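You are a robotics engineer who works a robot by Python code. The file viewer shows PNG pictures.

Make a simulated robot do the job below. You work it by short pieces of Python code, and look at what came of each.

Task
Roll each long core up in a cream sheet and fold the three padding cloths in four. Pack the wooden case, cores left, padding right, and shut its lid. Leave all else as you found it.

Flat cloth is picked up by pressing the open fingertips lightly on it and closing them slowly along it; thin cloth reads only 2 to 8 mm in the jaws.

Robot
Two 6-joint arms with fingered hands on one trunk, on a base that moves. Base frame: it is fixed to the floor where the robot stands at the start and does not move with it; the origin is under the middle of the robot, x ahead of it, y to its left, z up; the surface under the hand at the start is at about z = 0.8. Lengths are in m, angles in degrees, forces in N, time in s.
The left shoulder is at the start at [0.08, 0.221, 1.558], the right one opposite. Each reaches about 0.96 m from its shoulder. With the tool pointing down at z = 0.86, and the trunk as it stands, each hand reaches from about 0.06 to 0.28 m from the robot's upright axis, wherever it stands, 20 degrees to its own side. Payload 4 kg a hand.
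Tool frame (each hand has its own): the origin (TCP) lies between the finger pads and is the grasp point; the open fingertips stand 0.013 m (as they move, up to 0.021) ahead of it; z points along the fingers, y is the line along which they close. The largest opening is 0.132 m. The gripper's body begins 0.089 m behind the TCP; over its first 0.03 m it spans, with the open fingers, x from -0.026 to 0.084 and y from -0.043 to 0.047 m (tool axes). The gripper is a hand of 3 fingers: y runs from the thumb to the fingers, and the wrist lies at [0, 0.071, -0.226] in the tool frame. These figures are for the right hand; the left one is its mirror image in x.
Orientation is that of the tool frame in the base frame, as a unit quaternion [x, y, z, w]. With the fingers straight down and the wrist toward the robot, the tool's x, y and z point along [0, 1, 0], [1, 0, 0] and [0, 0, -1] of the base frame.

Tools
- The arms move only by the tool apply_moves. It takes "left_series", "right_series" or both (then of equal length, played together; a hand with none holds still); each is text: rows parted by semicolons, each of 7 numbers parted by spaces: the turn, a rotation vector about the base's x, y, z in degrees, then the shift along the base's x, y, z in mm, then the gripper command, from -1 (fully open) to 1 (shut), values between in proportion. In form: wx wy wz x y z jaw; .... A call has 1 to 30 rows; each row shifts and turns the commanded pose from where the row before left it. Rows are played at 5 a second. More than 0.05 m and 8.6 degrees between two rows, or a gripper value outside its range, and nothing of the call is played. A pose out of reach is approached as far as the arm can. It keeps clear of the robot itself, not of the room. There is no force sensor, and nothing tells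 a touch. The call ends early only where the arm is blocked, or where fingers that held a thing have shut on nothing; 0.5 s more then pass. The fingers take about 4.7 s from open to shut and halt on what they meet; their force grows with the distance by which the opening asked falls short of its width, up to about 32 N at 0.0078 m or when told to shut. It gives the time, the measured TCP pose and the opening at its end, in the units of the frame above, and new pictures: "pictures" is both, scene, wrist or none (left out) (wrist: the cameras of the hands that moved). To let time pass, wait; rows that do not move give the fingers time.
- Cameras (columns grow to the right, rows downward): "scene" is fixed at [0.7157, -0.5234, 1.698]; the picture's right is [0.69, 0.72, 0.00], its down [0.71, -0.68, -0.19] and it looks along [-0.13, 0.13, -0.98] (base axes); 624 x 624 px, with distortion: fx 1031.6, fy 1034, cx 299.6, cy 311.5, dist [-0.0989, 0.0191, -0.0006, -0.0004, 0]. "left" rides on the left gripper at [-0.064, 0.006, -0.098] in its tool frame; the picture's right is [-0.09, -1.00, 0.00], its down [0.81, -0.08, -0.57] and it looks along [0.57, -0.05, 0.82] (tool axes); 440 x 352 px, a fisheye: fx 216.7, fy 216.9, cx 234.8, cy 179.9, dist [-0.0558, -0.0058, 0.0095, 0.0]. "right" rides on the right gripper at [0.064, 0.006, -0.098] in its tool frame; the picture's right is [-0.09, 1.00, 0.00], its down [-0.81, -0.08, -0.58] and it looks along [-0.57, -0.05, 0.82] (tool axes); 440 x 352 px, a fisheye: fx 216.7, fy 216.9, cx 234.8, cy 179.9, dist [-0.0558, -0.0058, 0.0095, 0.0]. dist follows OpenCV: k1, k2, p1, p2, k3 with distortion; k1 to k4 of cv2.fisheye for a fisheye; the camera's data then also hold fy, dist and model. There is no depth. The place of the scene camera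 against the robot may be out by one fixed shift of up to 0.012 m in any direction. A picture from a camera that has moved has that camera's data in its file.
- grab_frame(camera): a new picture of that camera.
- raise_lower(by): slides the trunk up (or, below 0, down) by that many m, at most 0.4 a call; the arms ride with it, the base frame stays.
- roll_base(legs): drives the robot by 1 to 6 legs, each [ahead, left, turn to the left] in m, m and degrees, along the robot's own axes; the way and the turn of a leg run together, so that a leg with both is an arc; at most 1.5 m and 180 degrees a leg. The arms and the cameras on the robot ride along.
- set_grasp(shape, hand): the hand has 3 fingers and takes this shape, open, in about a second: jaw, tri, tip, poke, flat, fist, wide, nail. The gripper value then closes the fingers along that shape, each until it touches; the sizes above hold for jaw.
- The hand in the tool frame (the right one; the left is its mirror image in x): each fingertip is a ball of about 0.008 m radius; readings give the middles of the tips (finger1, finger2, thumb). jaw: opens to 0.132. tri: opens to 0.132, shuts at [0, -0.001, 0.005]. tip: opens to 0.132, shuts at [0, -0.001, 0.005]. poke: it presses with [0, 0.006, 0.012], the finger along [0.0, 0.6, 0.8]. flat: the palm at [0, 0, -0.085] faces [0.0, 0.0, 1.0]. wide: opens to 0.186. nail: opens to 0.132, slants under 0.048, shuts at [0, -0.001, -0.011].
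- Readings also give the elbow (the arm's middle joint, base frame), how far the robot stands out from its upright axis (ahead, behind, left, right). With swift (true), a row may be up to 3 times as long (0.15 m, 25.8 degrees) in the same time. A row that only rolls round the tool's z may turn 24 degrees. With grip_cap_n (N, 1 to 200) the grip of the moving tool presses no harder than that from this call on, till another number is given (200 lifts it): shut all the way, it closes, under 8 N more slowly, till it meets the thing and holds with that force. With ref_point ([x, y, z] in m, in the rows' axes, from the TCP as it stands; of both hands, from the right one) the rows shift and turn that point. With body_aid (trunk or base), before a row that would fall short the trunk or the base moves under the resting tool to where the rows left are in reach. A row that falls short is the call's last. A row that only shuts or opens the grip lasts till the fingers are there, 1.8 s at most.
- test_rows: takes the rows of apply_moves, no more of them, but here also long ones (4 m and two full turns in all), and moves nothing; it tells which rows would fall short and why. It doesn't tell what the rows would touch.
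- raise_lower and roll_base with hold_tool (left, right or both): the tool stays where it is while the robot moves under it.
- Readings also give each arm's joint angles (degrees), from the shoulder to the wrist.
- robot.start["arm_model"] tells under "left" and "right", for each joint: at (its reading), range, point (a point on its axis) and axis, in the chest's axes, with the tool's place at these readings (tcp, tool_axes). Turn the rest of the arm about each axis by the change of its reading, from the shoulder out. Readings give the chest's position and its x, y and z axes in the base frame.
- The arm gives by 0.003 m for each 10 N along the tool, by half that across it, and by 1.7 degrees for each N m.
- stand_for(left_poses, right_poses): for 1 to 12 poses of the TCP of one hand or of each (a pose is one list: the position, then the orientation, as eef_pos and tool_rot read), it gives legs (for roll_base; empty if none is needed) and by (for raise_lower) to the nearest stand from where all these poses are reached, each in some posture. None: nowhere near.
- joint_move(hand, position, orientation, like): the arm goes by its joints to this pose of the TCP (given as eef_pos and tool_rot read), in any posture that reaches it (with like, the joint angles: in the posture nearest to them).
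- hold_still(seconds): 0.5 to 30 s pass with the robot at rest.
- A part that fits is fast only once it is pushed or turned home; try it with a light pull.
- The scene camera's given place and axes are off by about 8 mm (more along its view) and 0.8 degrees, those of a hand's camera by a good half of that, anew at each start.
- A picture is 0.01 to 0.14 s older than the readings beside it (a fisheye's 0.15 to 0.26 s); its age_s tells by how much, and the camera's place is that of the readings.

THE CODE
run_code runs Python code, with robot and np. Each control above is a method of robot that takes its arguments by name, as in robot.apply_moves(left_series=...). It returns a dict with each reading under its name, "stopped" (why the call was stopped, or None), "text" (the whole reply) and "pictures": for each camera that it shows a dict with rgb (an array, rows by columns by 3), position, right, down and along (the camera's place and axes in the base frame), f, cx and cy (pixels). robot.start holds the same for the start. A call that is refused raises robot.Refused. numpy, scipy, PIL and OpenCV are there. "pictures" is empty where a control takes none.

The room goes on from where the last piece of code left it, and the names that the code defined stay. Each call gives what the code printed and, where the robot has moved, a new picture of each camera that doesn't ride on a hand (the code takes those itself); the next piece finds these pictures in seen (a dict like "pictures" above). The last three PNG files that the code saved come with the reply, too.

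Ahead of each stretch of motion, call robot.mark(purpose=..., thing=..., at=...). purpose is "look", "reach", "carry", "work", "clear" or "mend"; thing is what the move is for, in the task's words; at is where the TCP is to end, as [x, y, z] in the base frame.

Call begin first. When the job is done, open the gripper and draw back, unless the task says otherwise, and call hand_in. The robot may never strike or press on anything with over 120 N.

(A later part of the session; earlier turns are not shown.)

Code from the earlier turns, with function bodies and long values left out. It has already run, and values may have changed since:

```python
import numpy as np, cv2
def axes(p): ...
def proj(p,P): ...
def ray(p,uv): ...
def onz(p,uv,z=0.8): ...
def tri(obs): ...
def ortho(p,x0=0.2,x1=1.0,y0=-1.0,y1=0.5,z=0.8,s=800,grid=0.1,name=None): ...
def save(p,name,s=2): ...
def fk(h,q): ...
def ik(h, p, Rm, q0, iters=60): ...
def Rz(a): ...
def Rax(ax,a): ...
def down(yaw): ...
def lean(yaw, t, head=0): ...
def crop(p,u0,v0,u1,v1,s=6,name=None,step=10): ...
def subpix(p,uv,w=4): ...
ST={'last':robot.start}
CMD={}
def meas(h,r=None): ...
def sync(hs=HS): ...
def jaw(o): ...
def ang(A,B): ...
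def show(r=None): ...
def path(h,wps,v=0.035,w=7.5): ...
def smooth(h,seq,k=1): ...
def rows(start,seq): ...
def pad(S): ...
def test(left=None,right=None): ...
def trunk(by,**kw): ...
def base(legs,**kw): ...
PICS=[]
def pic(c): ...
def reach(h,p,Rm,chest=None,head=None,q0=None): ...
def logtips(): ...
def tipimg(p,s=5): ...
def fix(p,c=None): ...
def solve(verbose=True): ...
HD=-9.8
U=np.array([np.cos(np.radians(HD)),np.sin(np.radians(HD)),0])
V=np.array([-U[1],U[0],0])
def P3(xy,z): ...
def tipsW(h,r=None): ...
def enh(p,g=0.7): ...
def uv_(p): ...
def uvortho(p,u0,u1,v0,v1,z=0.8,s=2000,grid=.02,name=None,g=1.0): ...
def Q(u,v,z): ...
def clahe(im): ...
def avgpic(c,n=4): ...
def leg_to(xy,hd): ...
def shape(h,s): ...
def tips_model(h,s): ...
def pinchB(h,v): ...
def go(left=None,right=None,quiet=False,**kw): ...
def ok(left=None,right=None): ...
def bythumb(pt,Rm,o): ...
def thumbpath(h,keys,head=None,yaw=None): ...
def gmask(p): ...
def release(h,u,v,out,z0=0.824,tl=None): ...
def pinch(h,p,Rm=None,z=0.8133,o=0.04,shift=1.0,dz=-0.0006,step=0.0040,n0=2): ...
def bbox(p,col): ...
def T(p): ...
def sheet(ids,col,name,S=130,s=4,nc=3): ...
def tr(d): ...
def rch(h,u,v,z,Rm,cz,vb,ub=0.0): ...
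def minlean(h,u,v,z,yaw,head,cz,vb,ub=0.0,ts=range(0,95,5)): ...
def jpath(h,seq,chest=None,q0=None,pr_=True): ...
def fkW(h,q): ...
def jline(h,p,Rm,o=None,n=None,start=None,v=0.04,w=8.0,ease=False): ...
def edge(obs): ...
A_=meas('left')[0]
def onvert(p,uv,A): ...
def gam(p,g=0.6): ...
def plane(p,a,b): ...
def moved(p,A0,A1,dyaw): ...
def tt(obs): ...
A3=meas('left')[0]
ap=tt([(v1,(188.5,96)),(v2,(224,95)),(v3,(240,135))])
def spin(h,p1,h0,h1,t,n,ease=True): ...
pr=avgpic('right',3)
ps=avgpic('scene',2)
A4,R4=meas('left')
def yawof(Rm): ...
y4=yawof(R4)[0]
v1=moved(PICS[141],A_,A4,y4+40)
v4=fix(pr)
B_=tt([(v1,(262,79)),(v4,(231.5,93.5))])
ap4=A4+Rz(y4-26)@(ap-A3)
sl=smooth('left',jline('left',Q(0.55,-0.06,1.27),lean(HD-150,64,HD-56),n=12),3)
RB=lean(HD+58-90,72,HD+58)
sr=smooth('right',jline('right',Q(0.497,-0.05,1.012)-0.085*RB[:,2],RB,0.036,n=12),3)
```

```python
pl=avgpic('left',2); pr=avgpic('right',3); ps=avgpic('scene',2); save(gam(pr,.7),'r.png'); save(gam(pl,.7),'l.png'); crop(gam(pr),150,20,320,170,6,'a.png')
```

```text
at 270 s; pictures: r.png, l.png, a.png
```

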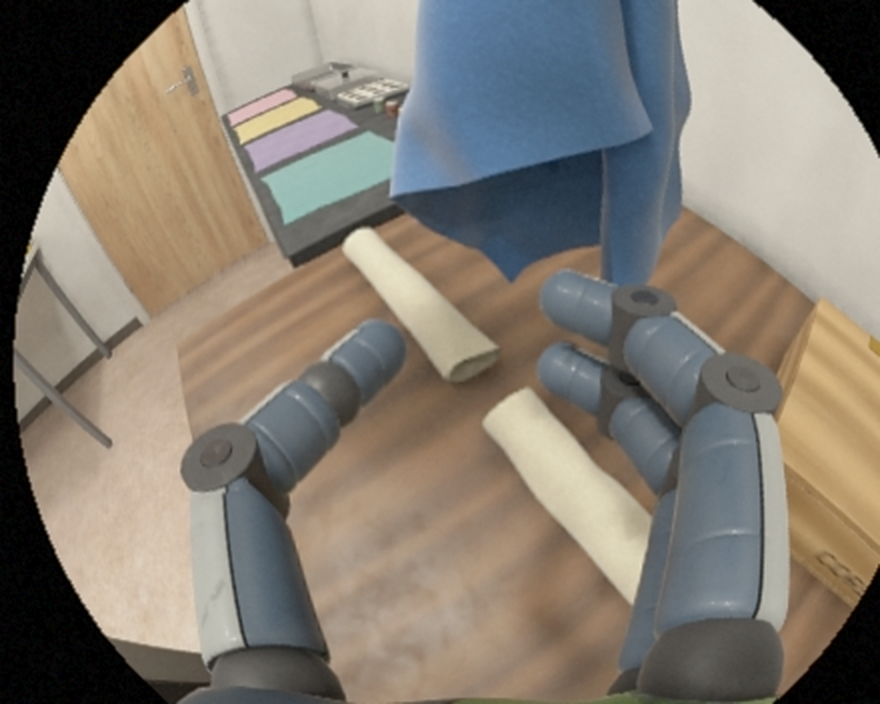

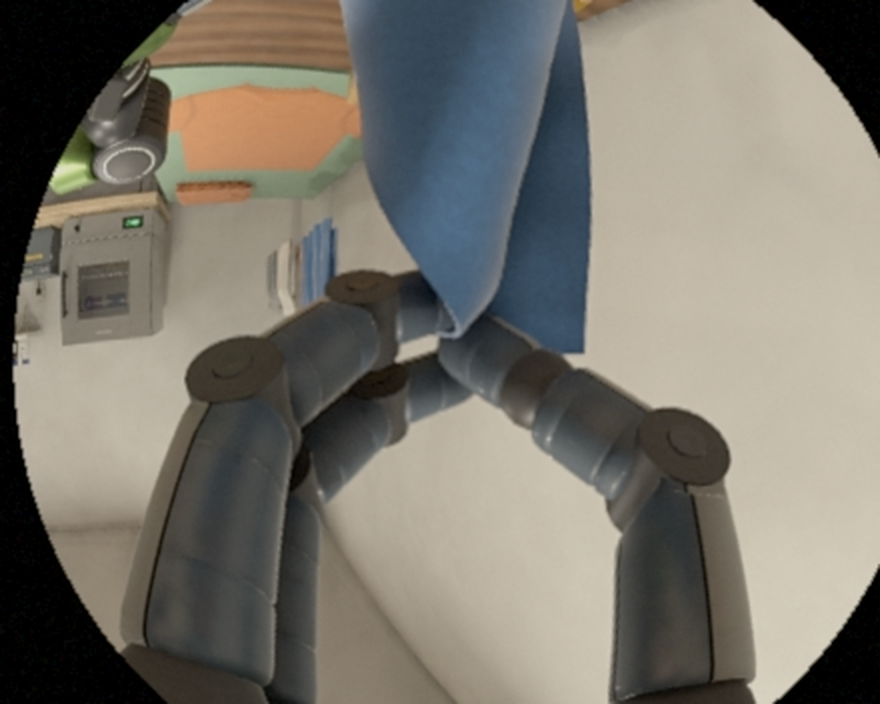

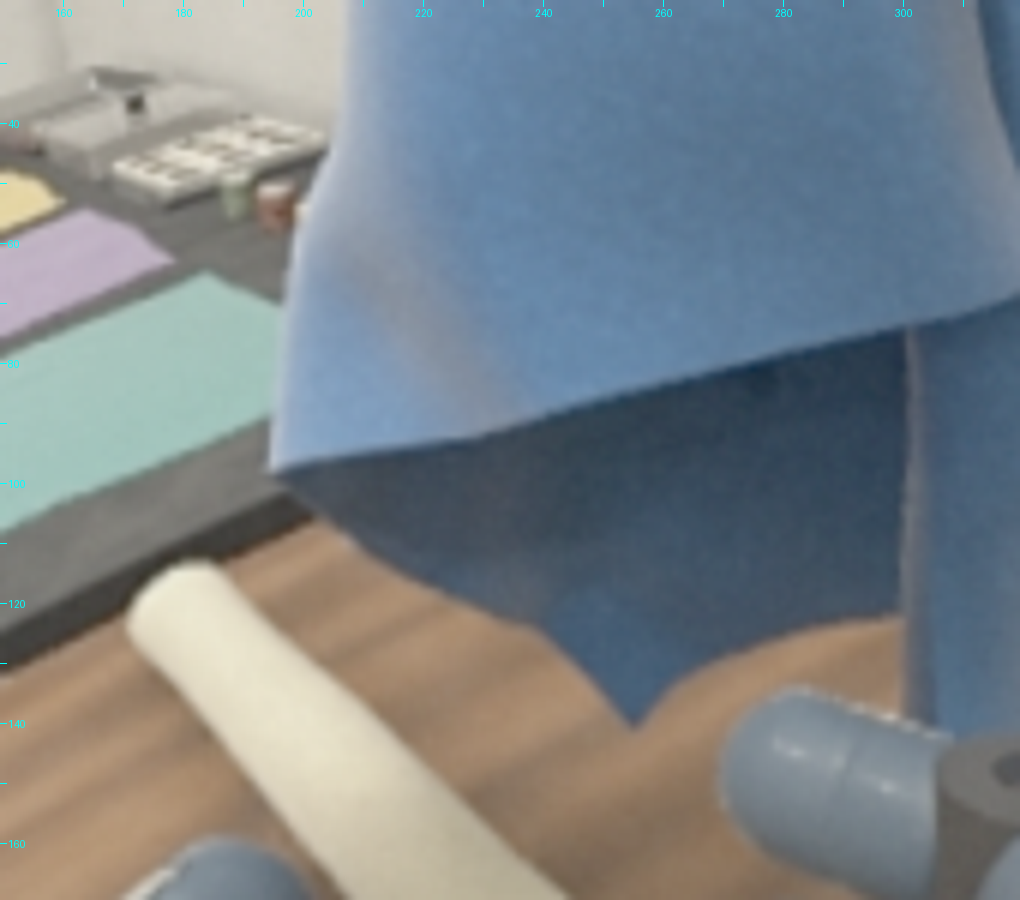

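```python
A5,R5=meas('left'); A2=A5; v5=fix(pr); PR5=pr; PL5=pl
crop(gam(pr),270,0,380,160,6,'a.png'); crop(gam(ps),410,0,570,70,6,'b.png')
d=ray(v5,(326,65.5))[0]
for t in np.arange(0.10,0.24,0.015):
    X=v5['position']+t*d; print(round(t,3),T(X).round(3),np.linalg.norm(X-A5).round(3),proj(fix(ps),X).round(0),proj(fix(pl),X).round(0))
print(T(v5['position']))
```

```text
0.1 [ 0.5   -0.131  1.094] 0.197 [386. -99.] [148. -22.]
0.115 [ 0.511 -0.124  1.088] 0.196 [406. -87.] [163. -28.]
0.13 [ 0.523 -0.116  1.083] 0.197 [424. -75.] [179. -33.]
0.145 [ 0.535 -0.108  1.078] 0.199 [443. -63.] [194. -38.]
0.16 [ 0.547 -0.101  1.073] 0.202 [462. -51.] [210. -42.]
0.175 [ 0.558 -0.093  1.067] 0.205 [480. -39.] [226. -45.]
0.19 [ 0.57  -0.085  1.062] 0.21 [498. -28.] [241. -47.]
0.205 [ 0.582 -0.078  1.057] 0.216 [515. -16.] [255. -49.]
0.22 [ 0.594 -0.07   1.051] 0.223 [533.  -5.] [269. -49.]
0.235 [ 0.605 -0.062  1.046] 0.23 [550.   6.] [283. -50.]
[ 0.42121784 -0.18252993  1.1287261 ]
at 270 s; pictures: a.png, b.png
```

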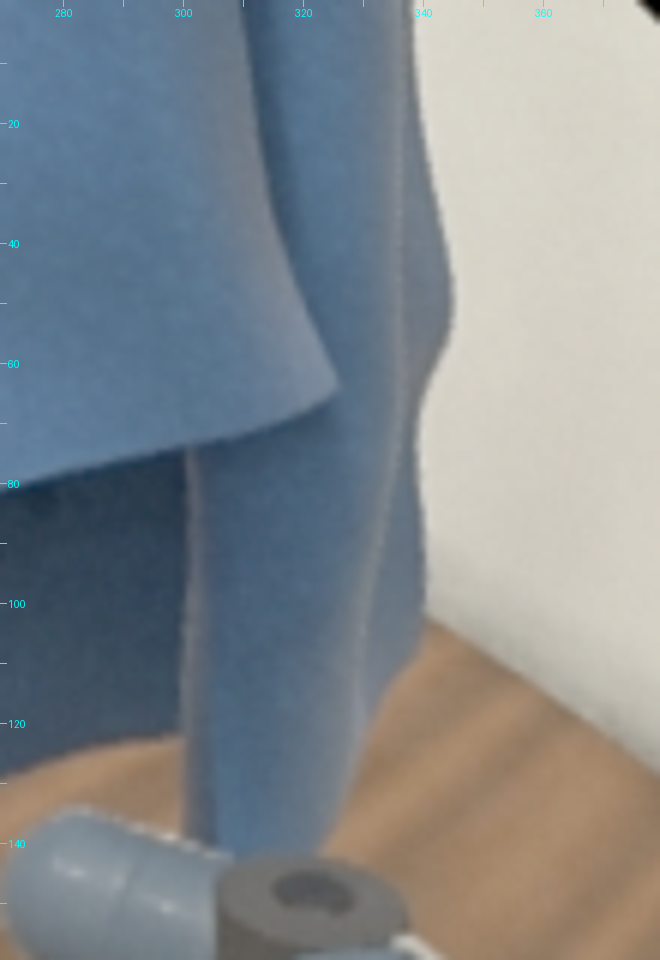

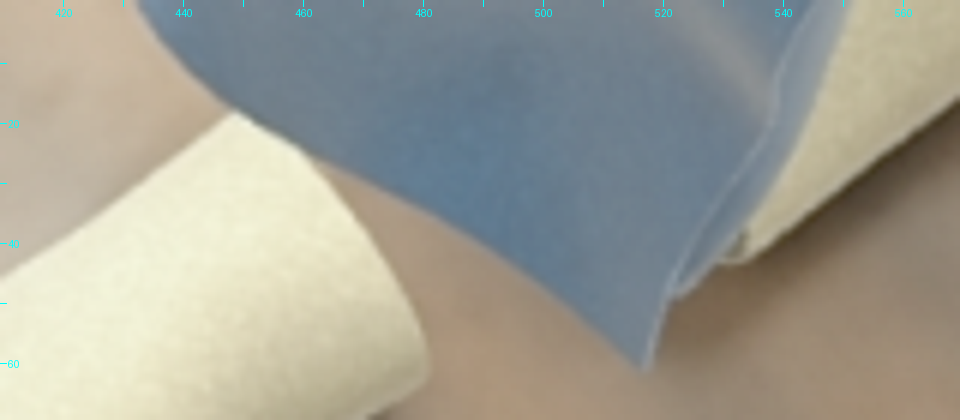

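```python
pr=avgpic('right',3); PR5=pr; v5=fix(pr); ps=avgpic('scene',2); PS5=ps
crop(gam(pr),180,0,360,160,5,'a.png')
for rot in (-35,-50,-65):
    for uv in ((0.55,-0.06),(0.52,-0.10),(0.50,-0.05),(0.50,-0.14)):
        q,e=reach('left',Q(*uv,1.25),Rz(rot)@CMD['left'][1],q0=ST['last']['left_joint angles']); print(rot,uv,np.round(q).astype(int).tolist(),round(e,3))
for hd_ in (55,65,75):
    for uv in ((0.47,-0.08),(0.47,-0.14)):
        q,e=rch('right',*uv,1.06,lean(HD+hd_-90,72,HD+hd_),1.575,-0.12); print('R',hd_,uv,np.round(q).astype(int).tolist(),round(e,3))
```

```text
-35 (0.55, -0.06) [6, 8, 0, 111, 56, -71, -159] 0.0
-35 (0.52, -0.1) [1, 4, 0, 117, 52, -67, -155] 0.0
-35 (0.5, -0.05) [9, 1, 0, 119, 57, -73, -159] 0.0
-35 (0.5, -0.14) [-6, 1, 0, 120, 47, -63, -151] 0.0
-50 (0.55, -0.06) [7, 16, 0, 100, 66, -81, -169] 0.0
-50 (0.52, -0.1) [2, 12, 0, 107, 63, -78, -165] 0.0
-50 (0.5, -0.05) [9, 9, 0, 109, 66, -84, -167] 0.0
-50 (0.5, -0.14) [-3, 9, 0, 110, 59, -74, -162] 0.0
-65 (0.55, -0.06) [6, 24, 0, 88, 72, -91, -172] 0.029
-65 (0.52, -0.1) [1, 20, 0, 95, 70, -88, -172] 0.008
-65 (0.5, -0.05) [7, 17, 0, 99, 73, -94, -172] 0.012
-65 (0.5, -0.14) [-4, 17, 0, 99, 68, -85, -171] 0.0
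R 55 (0.47, -0.08) [-7, -6, 0, 91, 77, -88, 7] 0.0
R 55 (0.47, -0.14) [3, -7, 0, 91, 75, -98, 4] 0.0
R 65 (0.47, -0.08) [-5, -1, 0, 85, 75, -99, 4] 0.0
R 65 (0.47, -0.14) [4, -1, 0, 85, 74, -108, 1] 0.0
R 75 (0.47, -0.08) [-5, 6, 0, 77, 73, -109, 0] 0.0
R 75 (0.47, -0.14) [4, 6, 0, 78, 71, -115, -3] 0.016
at 270 s; pictures: a.png
```

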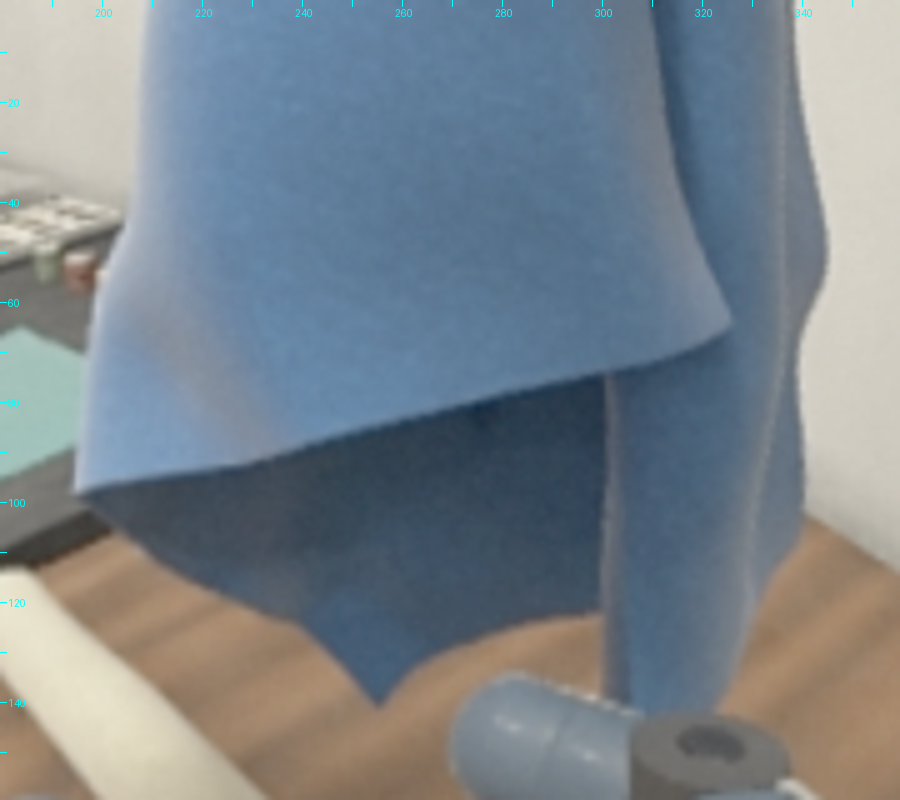

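```python
sl=spin('left',Q(0.53,-0.08,1.25),0,-55,0,12)
RB=lean(HD+66-90,72,HD+66)
sr=smooth('right',jline('right',Q(0.48,-0.096,1.066)-0.065*RB[:,2],RB,0.034,n=7),2)
if ok(sl,sr):
    robot.mark(purpose='reach',thing='second corner of the blue padding cloth',at=Q(0.48,-0.09,1.066).tolist())
    go(sl,sr)
```

```text
12 rows: every row is in reach
left fingertips at the last pose, as now bent (base frame): [[0.506, -0.166, 1.236], [0.501, -0.174, 1.258], [0.51, -0.17, 1.249]]
right fingertips at the last pose, as now bent (base frame): [[0.449, -0.235, 1.097], [0.444, -0.241, 1.074], [0.401, -0.209, 1.086]]
t 272.9 stopped None base [-0.0185, -0.1208, -10.2] chest z 1.575
left [ 0.5091 -0.1694  1.2495] err mm [ 0.5 -0.4 -0.5] ang 0.3 open 0.0006 q [5, 15, 0, 102, 67, -84, -169]
right [ 0.4219 -0.2276  1.0866] err mm [-0.4  0.1  0.5] ang 0.4 open 0.0342 q [6, -4, 0, 94, 75, -112, 5]
at 273 s; pictures: scene
```

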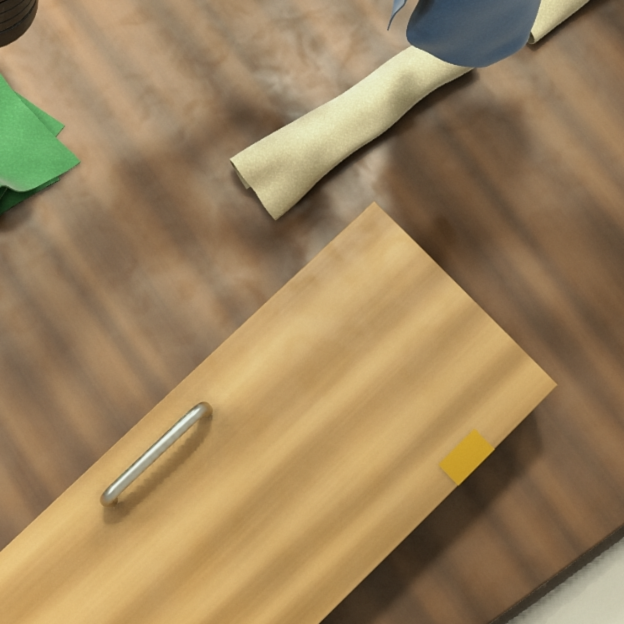

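```python
pl=avgpic('left',2); pr=avgpic('right',3); save(gam(pr,.7),'r.png'); crop(gam(pr),150,20,320,170,6,'a.png')
```

```text
at 274 s; pictures: r.png, a.png
```

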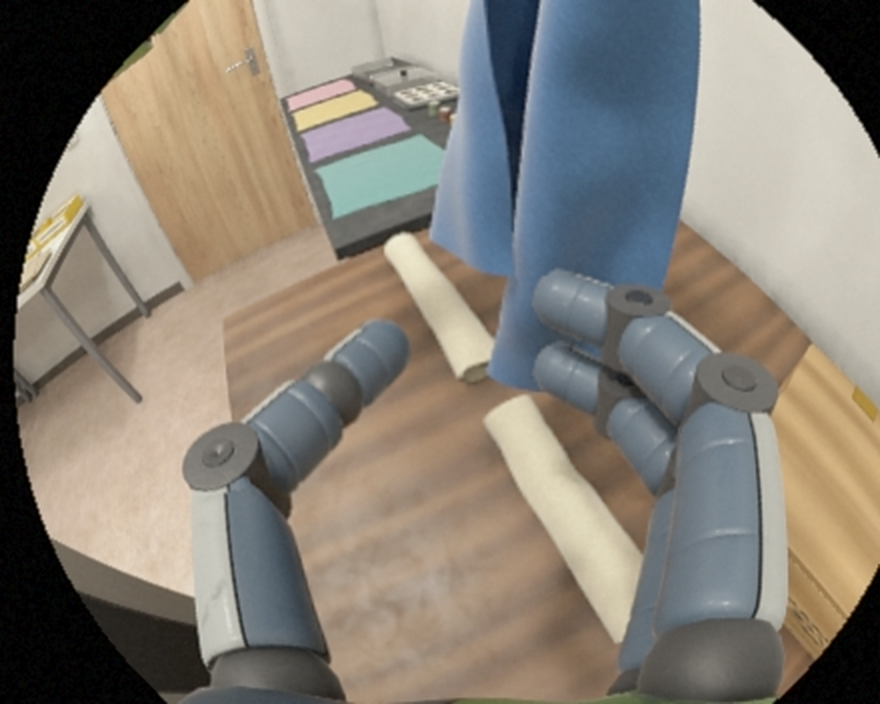

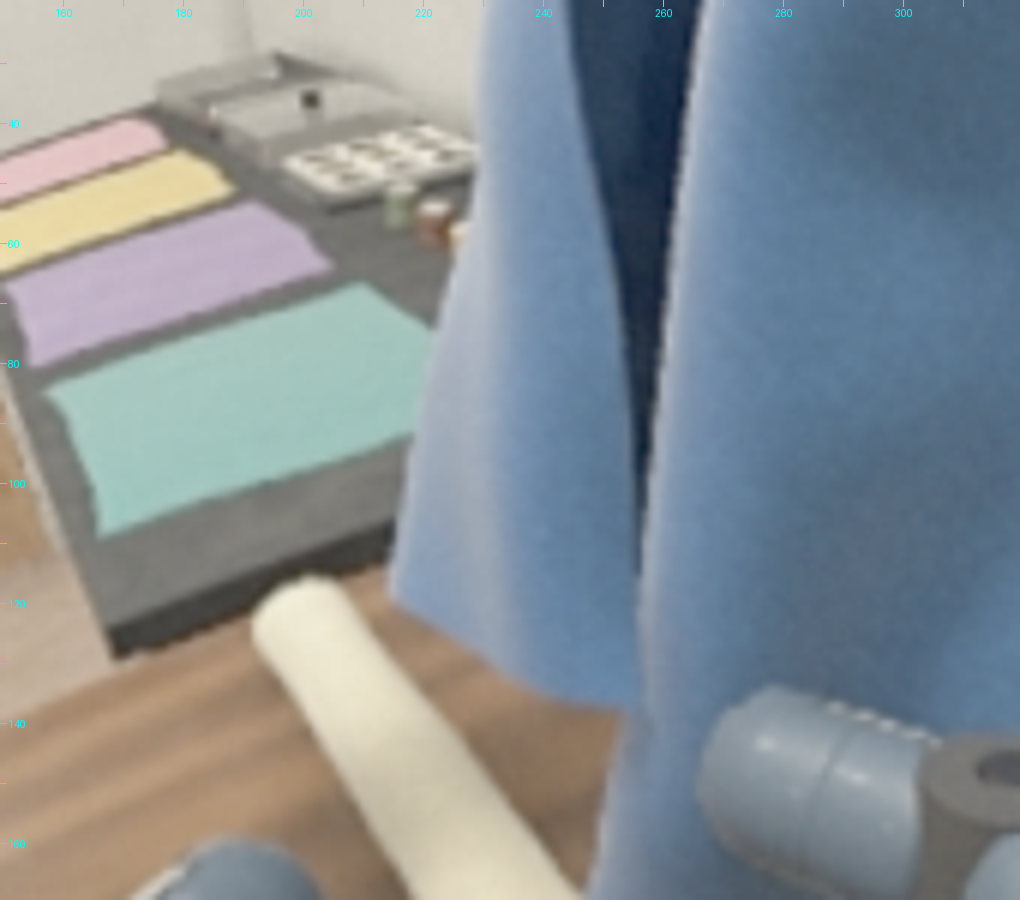

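```python
A6,R6=meas('left'); A2=A6; v5m=moved(PR5,A5,A6,-55); v6=fix(pr); ps=avgpic('scene',2); sc_=fix(ps)
D_=tt([(v5m,(326,65.5)),(v6,(257,137))]); print('scene',proj(sc_,D_))
Dl=tt([(v5m,(195,97)),(v6,(215,118))])
Dm=tt([(v5m,(290,75.5)),(v6,(240,135.5))])
Cc=tt([(v5m,(255,141)),(sc_,(388,30))]); print(proj(v6,Cc))
Bb=tt([(v5m,(340,105)),(moved(PS5,A5,A6,-55),(517,61))]); print(proj(v6,Bb),proj(sc_,Bb))
# flute silhouette planes at D's height
for uv in [(256,137),(260,90),(246,190)]:
    d=ray(v6,uv)[0]; d5=None
    print(uv,[T(v6['position']+t*d).round(3).tolist() for t in (0.15,0.18,0.21)])
print('v5 flute left edge', [T(v5m['position']+t*ray(v5m,(301,75))[0]).round(3).tolist() for t in (0.14,0.16,0.18)])
crop(gam(ps),370,0,550,80,6,'b.png'); crop(gam(pr),220,90,300,210,8,'a.png')
```

```text
[ 0.496 -0.1    1.053] dist 0.201 [1. 1.]
scene [415.20645517 -90.48115977]
[ 0.49  -0.008  1.025] dist 0.239 [5.6 5.6]
[ 0.492 -0.075  1.041] dist 0.212 [2.3 2.3]
[ 0.524 -0.086  0.932] dist 0.317 [39.8 39.8]
[270.20999384 191.82055504]
[ 0.547 -0.147  0.983] dist 0.275 [1.7 1.7]
[318.590236   198.37469984] [393.05072368  42.69163193]
(256, 137) [[0.484, -0.121, 1.076], [0.494, -0.102, 1.056], [0.505, -0.082, 1.036]]
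(260, 90) [[0.496, -0.106, 1.103], [0.509, -0.084, 1.088], [0.522, -0.061, 1.073]]
(246, 190) [[0.464, -0.142, 1.052], [0.471, -0.127, 1.027], [0.478, -0.111, 1.002]]
v5 flute left edge [[0.479, -0.078, 1.05], [0.497, -0.083, 1.042], [0.514, -0.088, 1.034]]
at 274 s; pictures: b.png, a.png
```

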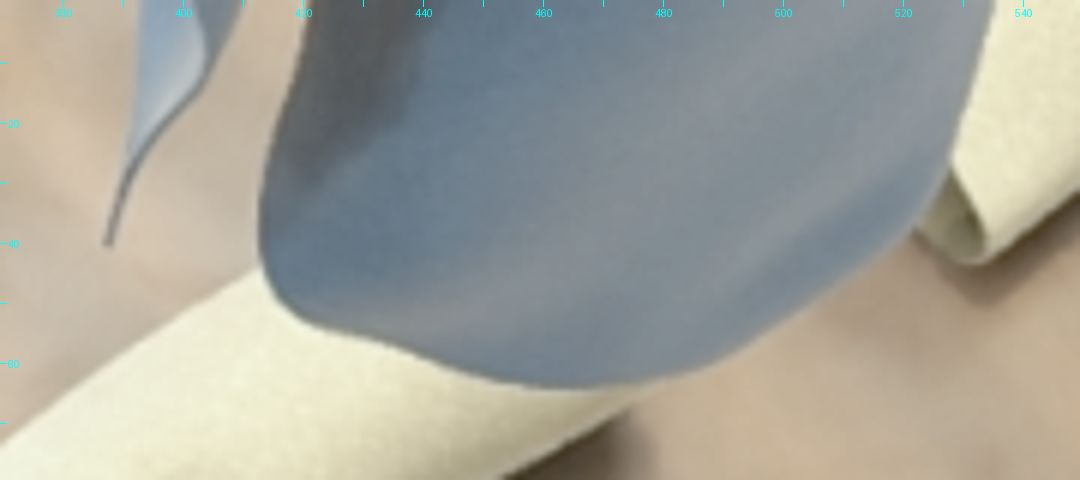

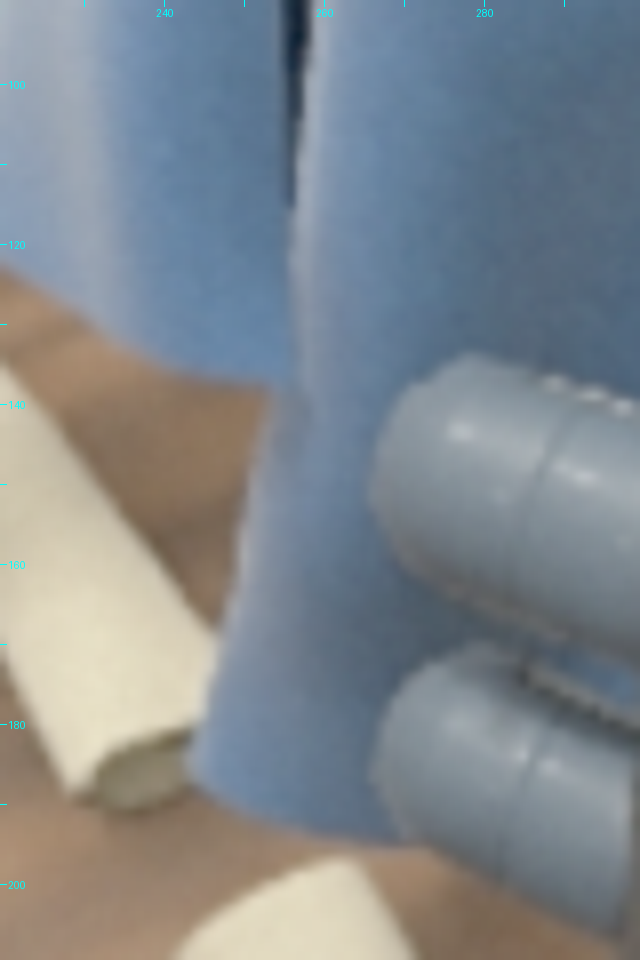

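```python
RB2=lean(HD+73-90,74,HD+73)
def byfing(pt,Rm,o): return np.array(pt)-Rm@np.array([0,o/2+0.0085,0.005])
o=0.03
s=smooth('right',path('right',[(byfing(Q(0.511,-0.132,1.068),RB,o),RB,o,3),(byfing(Q(0.510,-0.105,1.063),RB2,o),RB2,o,3),(byfing(Q(0.508,-0.078,1.062),RB2,o),RB2,o,3)]),1)
if ok(None,s):
    robot.mark(purpose='reach',thing='second corner of the blue padding cloth',at=s[-1][0].tolist())
    go(None,s)
    pr=avgpic('right',2); save(gam(pr,.7),'r.png'); crop(gam(pr),170,80,330,220,6,'a.png')
```

```text
9 rows: every row is in reach
right fingertips at the last pose, as now bent (base frame): [[0.49, -0.161, 1.074], [0.487, -0.167, 1.051], [0.442, -0.142, 1.063]]
t 276.7 stopped None base [-0.0185, -0.1208, -10.2] chest z 1.575
left [ 0.5091 -0.1686  1.2497] err mm [ 0.5  0.4 -0.3] ang 0.3 open 0.0006 q [5, 15, 0, 102, 67, -84, -169]
right [ 0.4642 -0.1569  1.0643] err mm [0.  0.1 0.9] ang 0.2 open 0.0286 q [-6, 5, 0, 78, 75, -107, -1]
at 278 s; pictures: scene, r.png, a.png
```

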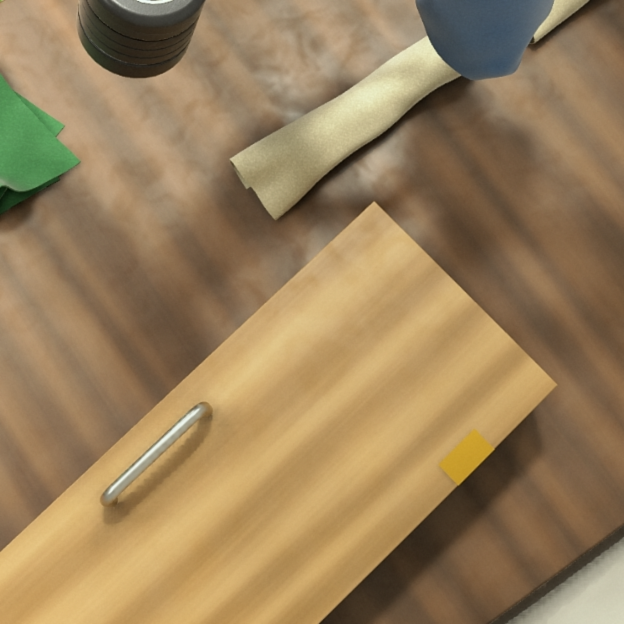

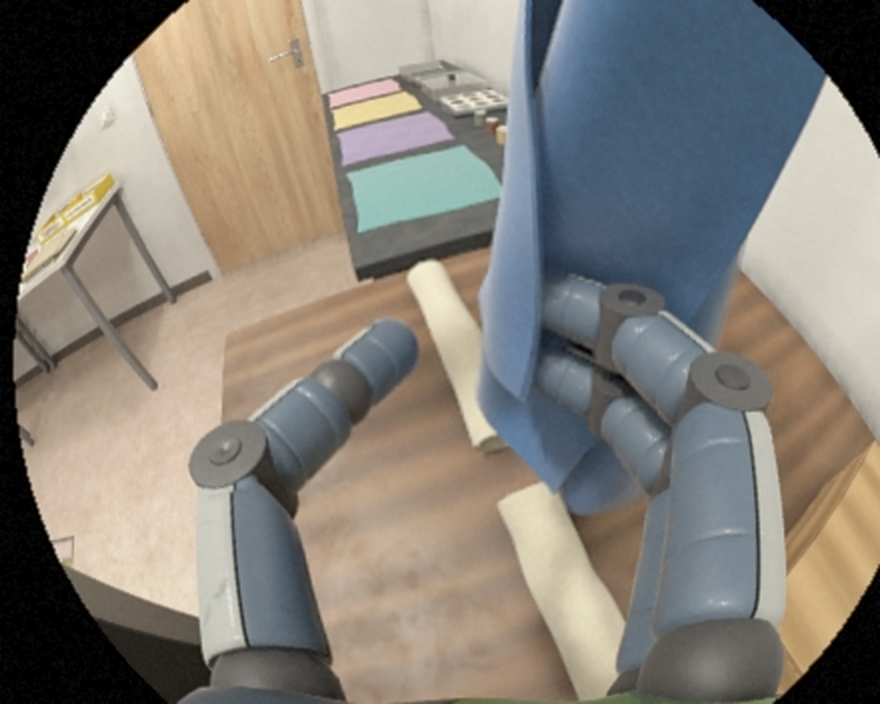

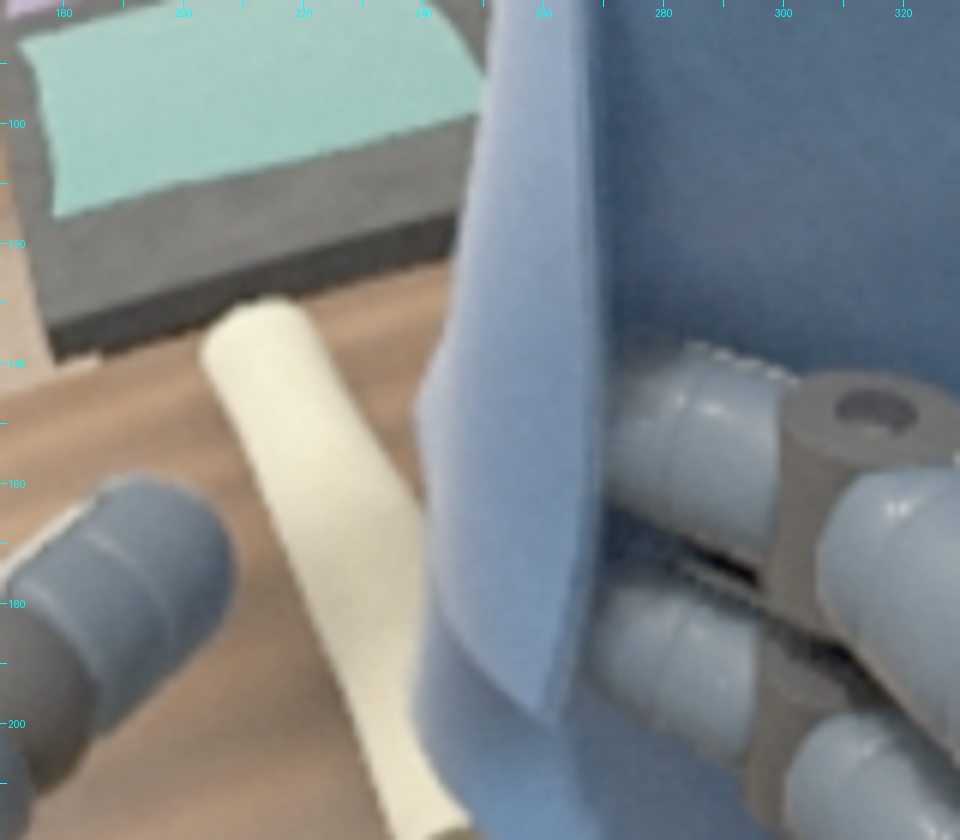

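```python
Pr,Rr_=meas('right'); v7=fix(pr)
d=ray(v7,(261,200))[0]
for t in np.arange(0.09,0.15,0.01):
    X=v7['position']+t*d; print(round(t,2),T(X).round(3),np.linalg.norm(X-A6).round(3),(Rr_.T@(X-Pr)*1000).round(0))
pr=avgpic('right',4); crop(gam(pr,.8),230,110,310,260,7,'a.png')
```

```text
0.09 [ 0.487 -0.103  1.076] 0.18 [  4.  11. -27.]
0.1 [ 0.49  -0.098  1.068] 0.187 [ -2.  12. -20.]
0.11 [ 0.492 -0.093  1.059] 0.195 [ -9.  12. -12.]
0.12 [ 0.494 -0.088  1.051] 0.202 [-15.  13.  -5.]
0.13 [ 0.496 -0.083  1.043] 0.21 [-22.  14.   3.]
0.14 [ 0.498 -0.078  1.034] 0.218 [-28.  14.  10.]
at 278 s; pictures: a.png
```

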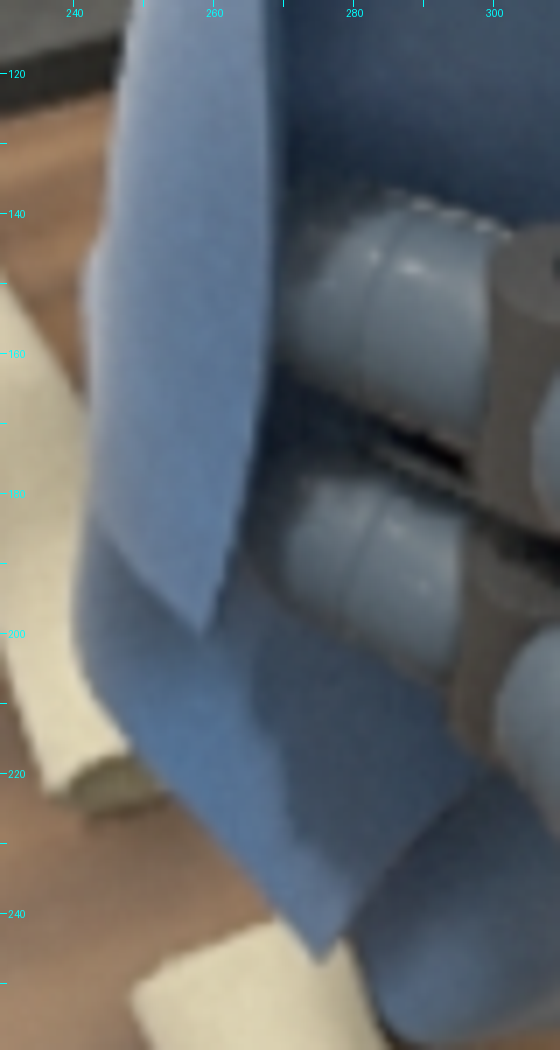

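```python
f0=Q(0.508,-0.078,1.062); f1=f0+0.010*RB2[:,2]-0.002*RB2[:,0]-0.001*RB2[:,1]
s=[(byfing(f0+(f1-f0)*k,RB2,0.03),RB2,0.03) for k in (0.5,1.0)]
s+=[(byfing(f1-0.003*RB2[:,1]*(1-o/0.03),RB2,o),RB2,o) for o in (0.025,0.02,0.015,0.01,0.005,0,0,0)]
robot.mark(purpose='reach',thing='second corner of the blue padding cloth',at=s[-1][0].tolist())
go(None,s,grip_cap_n=18)
pr=avgpic('right',2); save(gam(pr,.7),'r.png'); crop(gam(pr),170,80,330,240,6,'a.png')
```

```text
t 280.4 stopped None base [-0.0185, -0.1208, -10.2] chest z 1.575
left [ 0.509  -0.1687  1.2497] err mm [ 0.4  0.3 -0.3] ang 0.3 open 0.0006 q [5, 15, 0, 102, 67, -84, -169]
right [ 0.4782 -0.1537  1.0594] err mm [0.1 0.2 0.7] ang 0.2 open 0.0 q [-6, 8, 0, 74, 75, -106, -2]
at 282 s; pictures: scene, r.png, a.png
```

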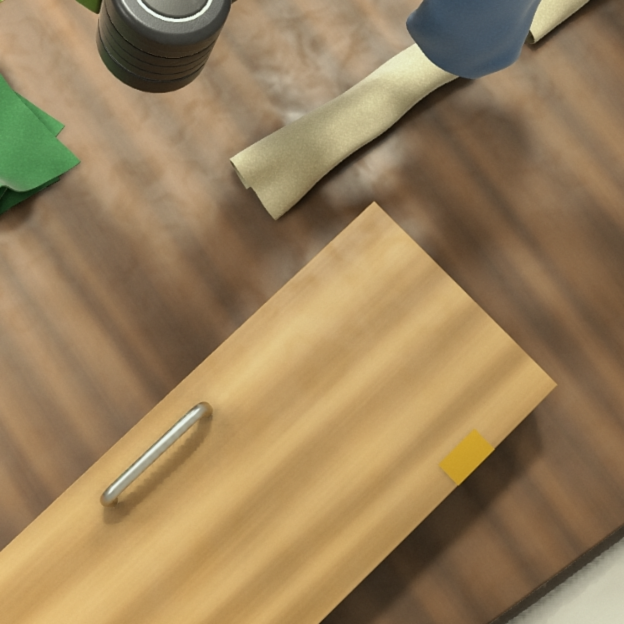

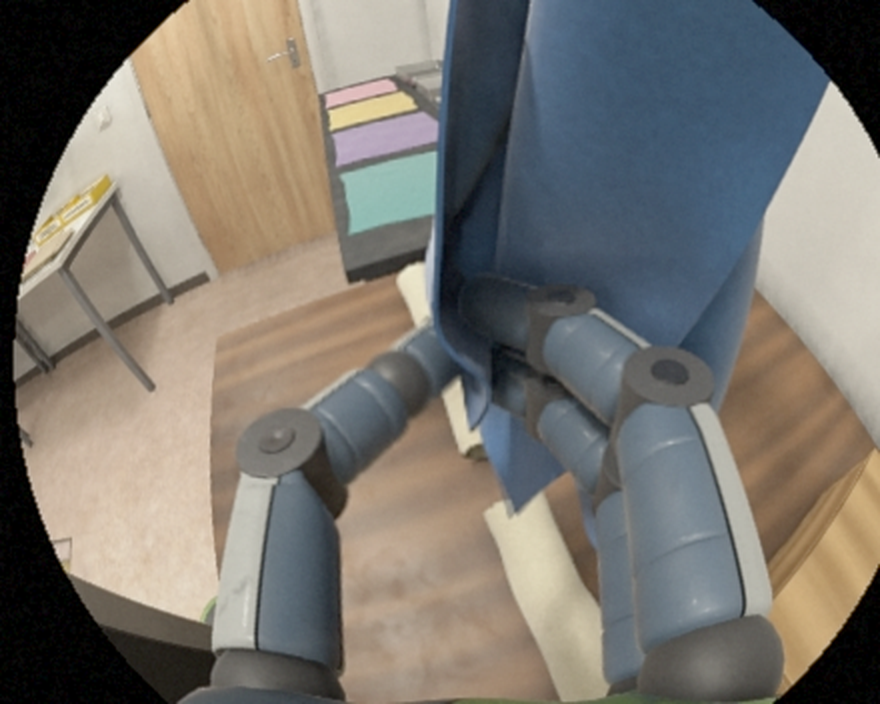

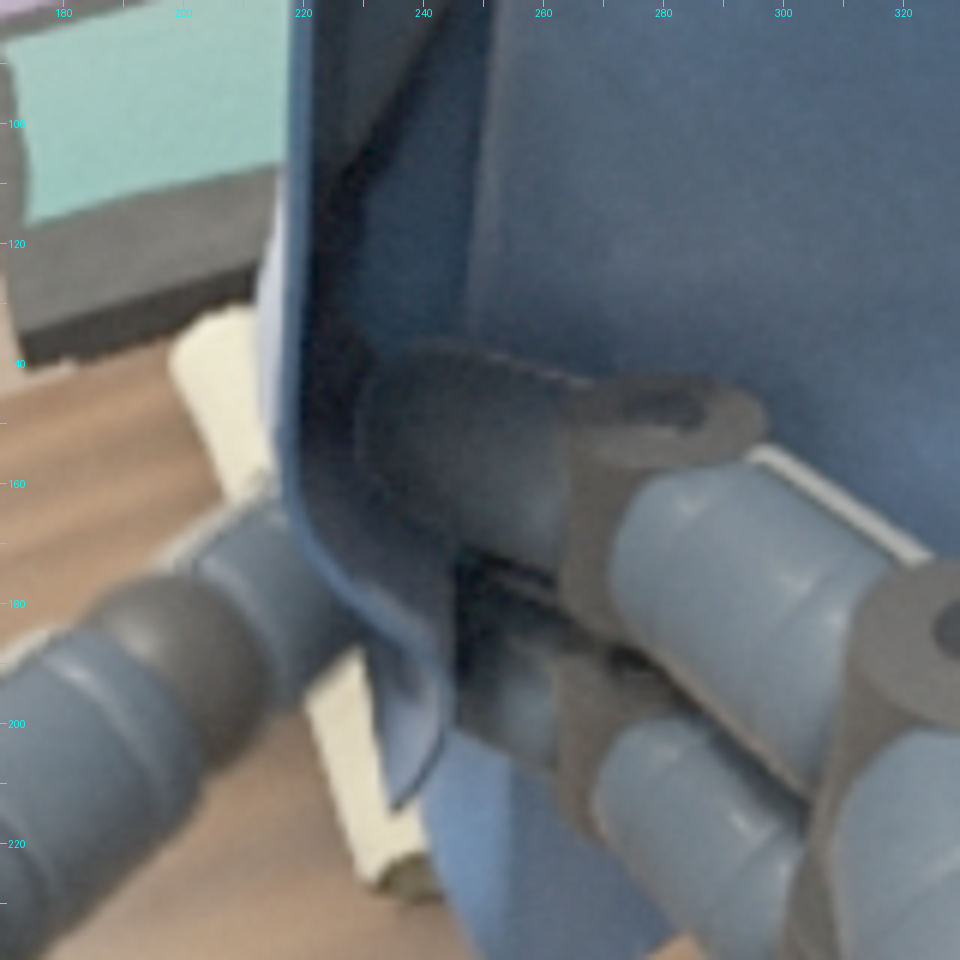

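```python
def ez(f): return 0.4*f+0.6*(3*f*f-2*f**3)
def pair(mid1,d1,L1,R1,n,fl=None,fr=None):
    (pl_,Rl,ol),(pr_,Rr,or_)=CMD['left'],CMD['right']; m0=(pl_+pr_)/2; d0=pl_-pr_
    l0,l1=np.linalg.norm(d0),np.linalg.norm(d1); sl,sr=[],[]
    for i in range(1,n+1):
        f=ez(i/n); d=(1-f)*d0/l0+f*np.array(d1)/l1; d*=((1-f)*l0+f*l1)/np.linalg.norm(d); m=m0+(mid1-m0)*f
        a=[(1-f)*x+f*y for x,y in zip(*L1)]; b=[(1-f)*x+f*y for x,y in zip(*R1)]
        sl.append((m+d/2,lean(HD+a[0],a[1],HD+a[2]),ol)); sr.append((m-d/2,lean(HD+b[0],b[1],HD+b[2]),or_))
    return sl,sr
print(yawof(CMD['left'][1]),yawof(CMD['right'][1]))
sl,sr=pair(Q(0.44,-0.11,1.16),0.19*V,((-205,64,-111),(-8,66,-16)),((-17,74,73),(8,66,16)),28)
for h,s in (('left',sl),('right',sr)):
    j=jpath(h,s,pr_=False); print([np.round(q).astype(int).tolist() for q,e in j[::4]+j[-1:]],round(max(e for q,e in j),3))
print(max(ang(a[1],b[1]) for a,b in zip(sl[:-1],sl[1:])))
print(ok(sl,sr))
```

```text
(np.float64(154.9992749942384), np.float64(63.999229478531824), np.float64(-110.99988935554379)) (np.float64(-17.0), np.float64(74.0), np.float64(73.0))
[[5, 15, 0, 103, 65, -83, -167], [5, 9, 0, 113, 53, -80, -150], [5, 2, 0, 124, 35, -81, -125], [3, -6, 0, 132, 19, -86, -96], [0, -14, 0, 137, 9, -90, -66], [-6, -20, 0, 138, 5, -91, -34], [-13, -24, 0, 138, 5, -89, -7], [-17, -26, 0, 138, 5, -86, 7]] 0.0
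[[-6, 8, 0, 74, 74, -105, -3], [-4, 2, 0, 83, 69, -102, -5], [-3, -5, 0, 95, 62, -96, -8], [-1, -13, 0, 109, 51, -91, -10], [-3, -19, 0, 121, 39, -87, -8], [-9, -23, 0, 131, 24, -84, -1], [-17, -24, 0, 136, 10, -84, 7], [-21, -24, 0, 137, 3, -86, 10]] 0.0
7.708864268662909
28 rows: every row is in reach
left fingertips at the last pose, as now bent (base frame): [[0.432, -0.103, 1.164], [0.44, -0.08, 1.159], [0.43, -0.09, 1.157]]
right fingertips at the last pose, as now bent (base frame): [[0.404, -0.265, 1.165], [0.407, -0.288, 1.162], [0.4, -0.276, 1.154]]
True
at 282 s; pictures: scene
```

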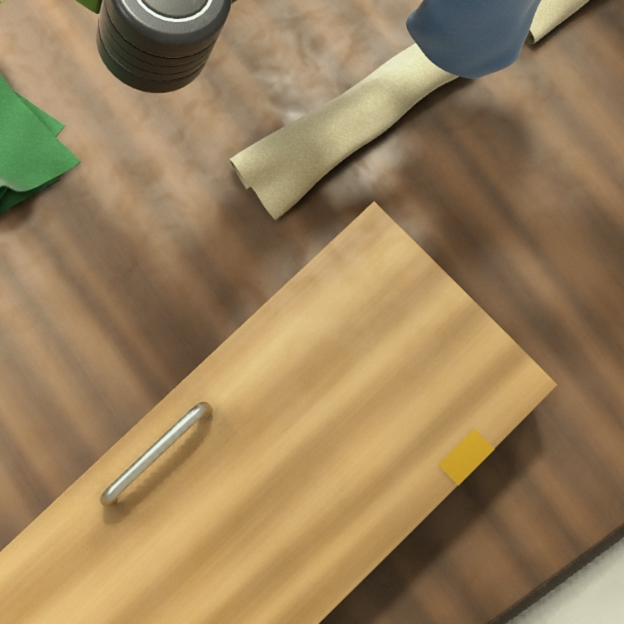

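```python
sl,sr=pair(Q(0.45,-0.20,1.16),0.19*V,((-205,64,-111),(-10,66,-20)),((-17,74,73),(6,66,12)),28)
if ok(sl,sr):
    robot.mark(purpose='work',thing='spread the blue padding cloth',at=sr[-1][0].tolist())
    go(sl,sr)
```

```text
28 rows: every row is in reach
left fingertips at the last pose, as now bent (base frame): [[0.426, -0.193, 1.164], [0.434, -0.171, 1.159], [0.425, -0.18, 1.157]]
right fingertips at the last pose, as now bent (base frame): [[0.399, -0.355, 1.165], [0.4, -0.379, 1.162], [0.395, -0.366, 1.154]]
t 287.9 stopped None base [-0.0185, -0.1208, -10.2] chest z 1.575
left [ 0.4252 -0.1801  1.1594] err mm [-0.4 -0.  -0.6] ang 0.1 open 0.0005 q [-33, -18, 0, 133, 0, -88, 19]
right [ 0.3931 -0.3673  1.1607] err mm [-0.1 -0.   0.7] ang 0.2 open 0.0 q [-1, -27, 0, 139, 9, -87, -6]
at 288 s; pictures: scene
```

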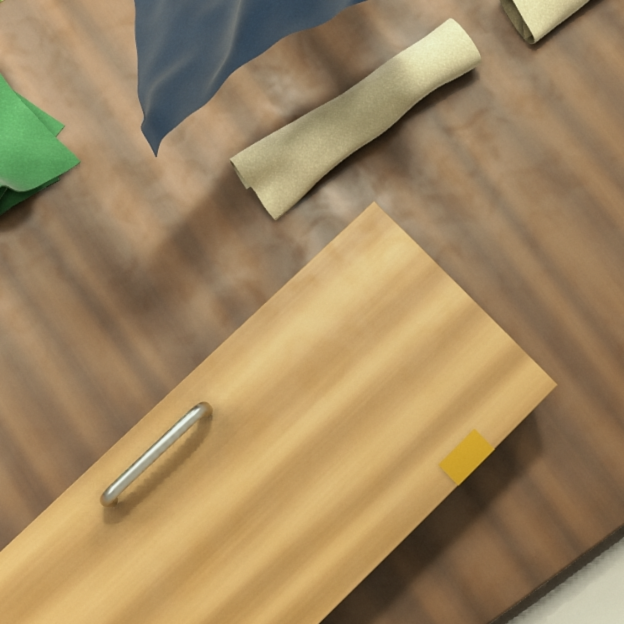

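```python
pl=avgpic('left',2); pr=avgpic('right',2); ps=avgpic('scene',2); save(gam(pr,.7),'r.png'); save(gam(pl,.7),'l.png'); save(ps,'s.png',1)
```

```text
at 288 s; pictures: r.png, l.png, s.png
```

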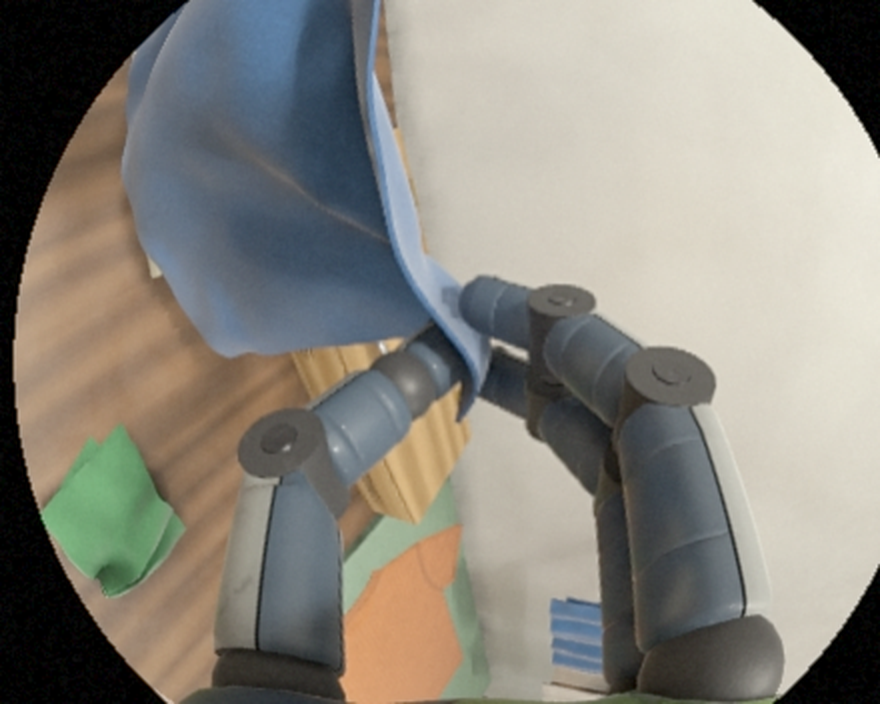

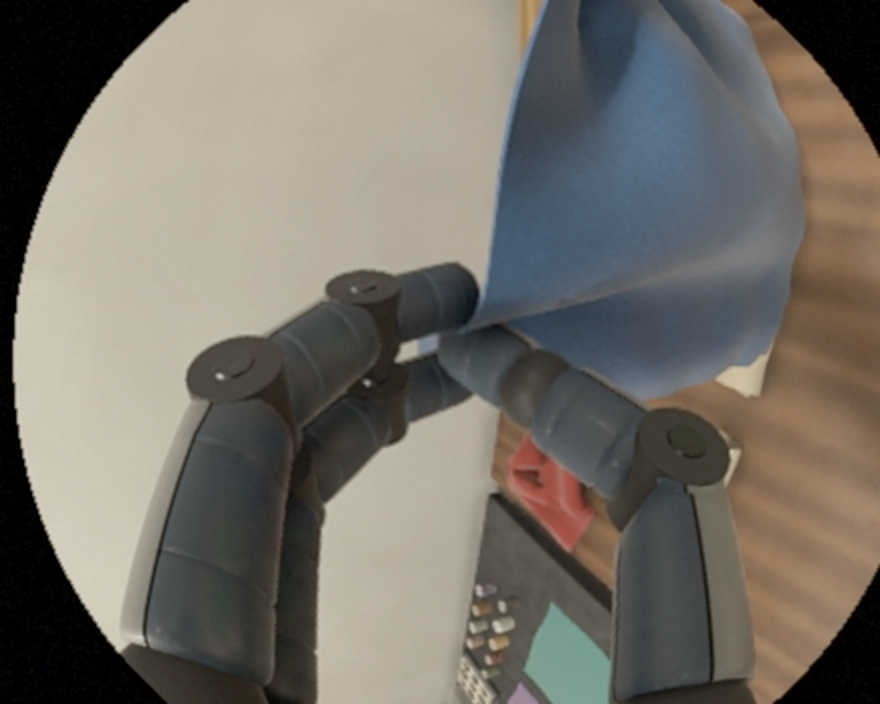

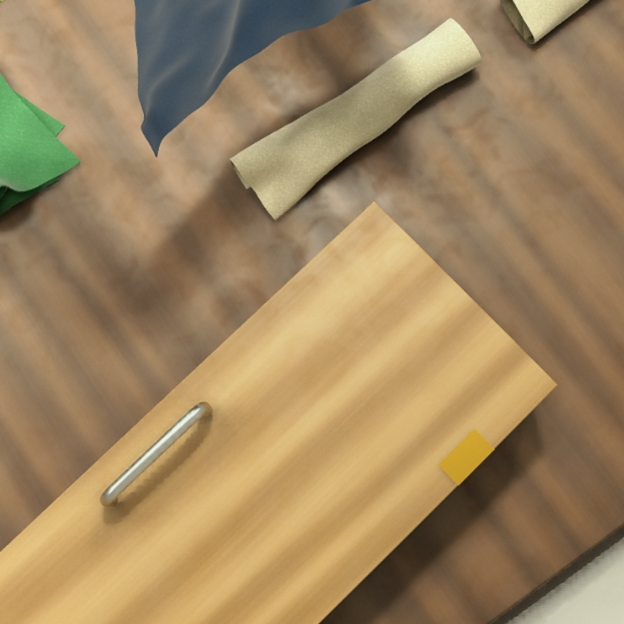

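```python
A2=meas('right')[0]
crop(gam(pr),50,60,170,200,6,'a.png'); crop(gam(pl),180,100,420,220,5,'b.png')
Cc=tt([(fix(ps),(157,156)),(fix(pr),(114,178))])
def onu(p,uv,u):
    p=fix(p); d=ray(p,uv)[0]; o=p['position']; return o+d*(u-o@U)/(d@U)
for uv in [(383,175),(385,170),(400,110),(320,197),(258,50),(272,0)]: print(uv,T(onu(pl,uv,0.46)).round(3))
for uv in [(183,50),(190,0),(62,90)]: print(uv,T(onu(pr,uv,0.46)).round(3))
```

```text
[ 0.504 -0.34   0.933] dist 0.238 [3. 3.]
(383, 175) [ 0.46  -0.092  0.927]
(385, 170) [ 0.46  -0.099  0.923]
(400, 110) [ 0.46  -0.189  0.896]
(320, 197) [ 0.46  -0.077  1.068]
(258, 50) [ 0.46  -0.174  1.146]
(272, 0) [ 0.46  -0.216  1.139]
(183, 50) [ 0.46  -0.222  1.13 ]
(190, 0) [ 0.46  -0.188  1.138]
(62, 90) [ 0.46  -0.194  0.903]
at 288 s; pictures: a.png, b.png
```

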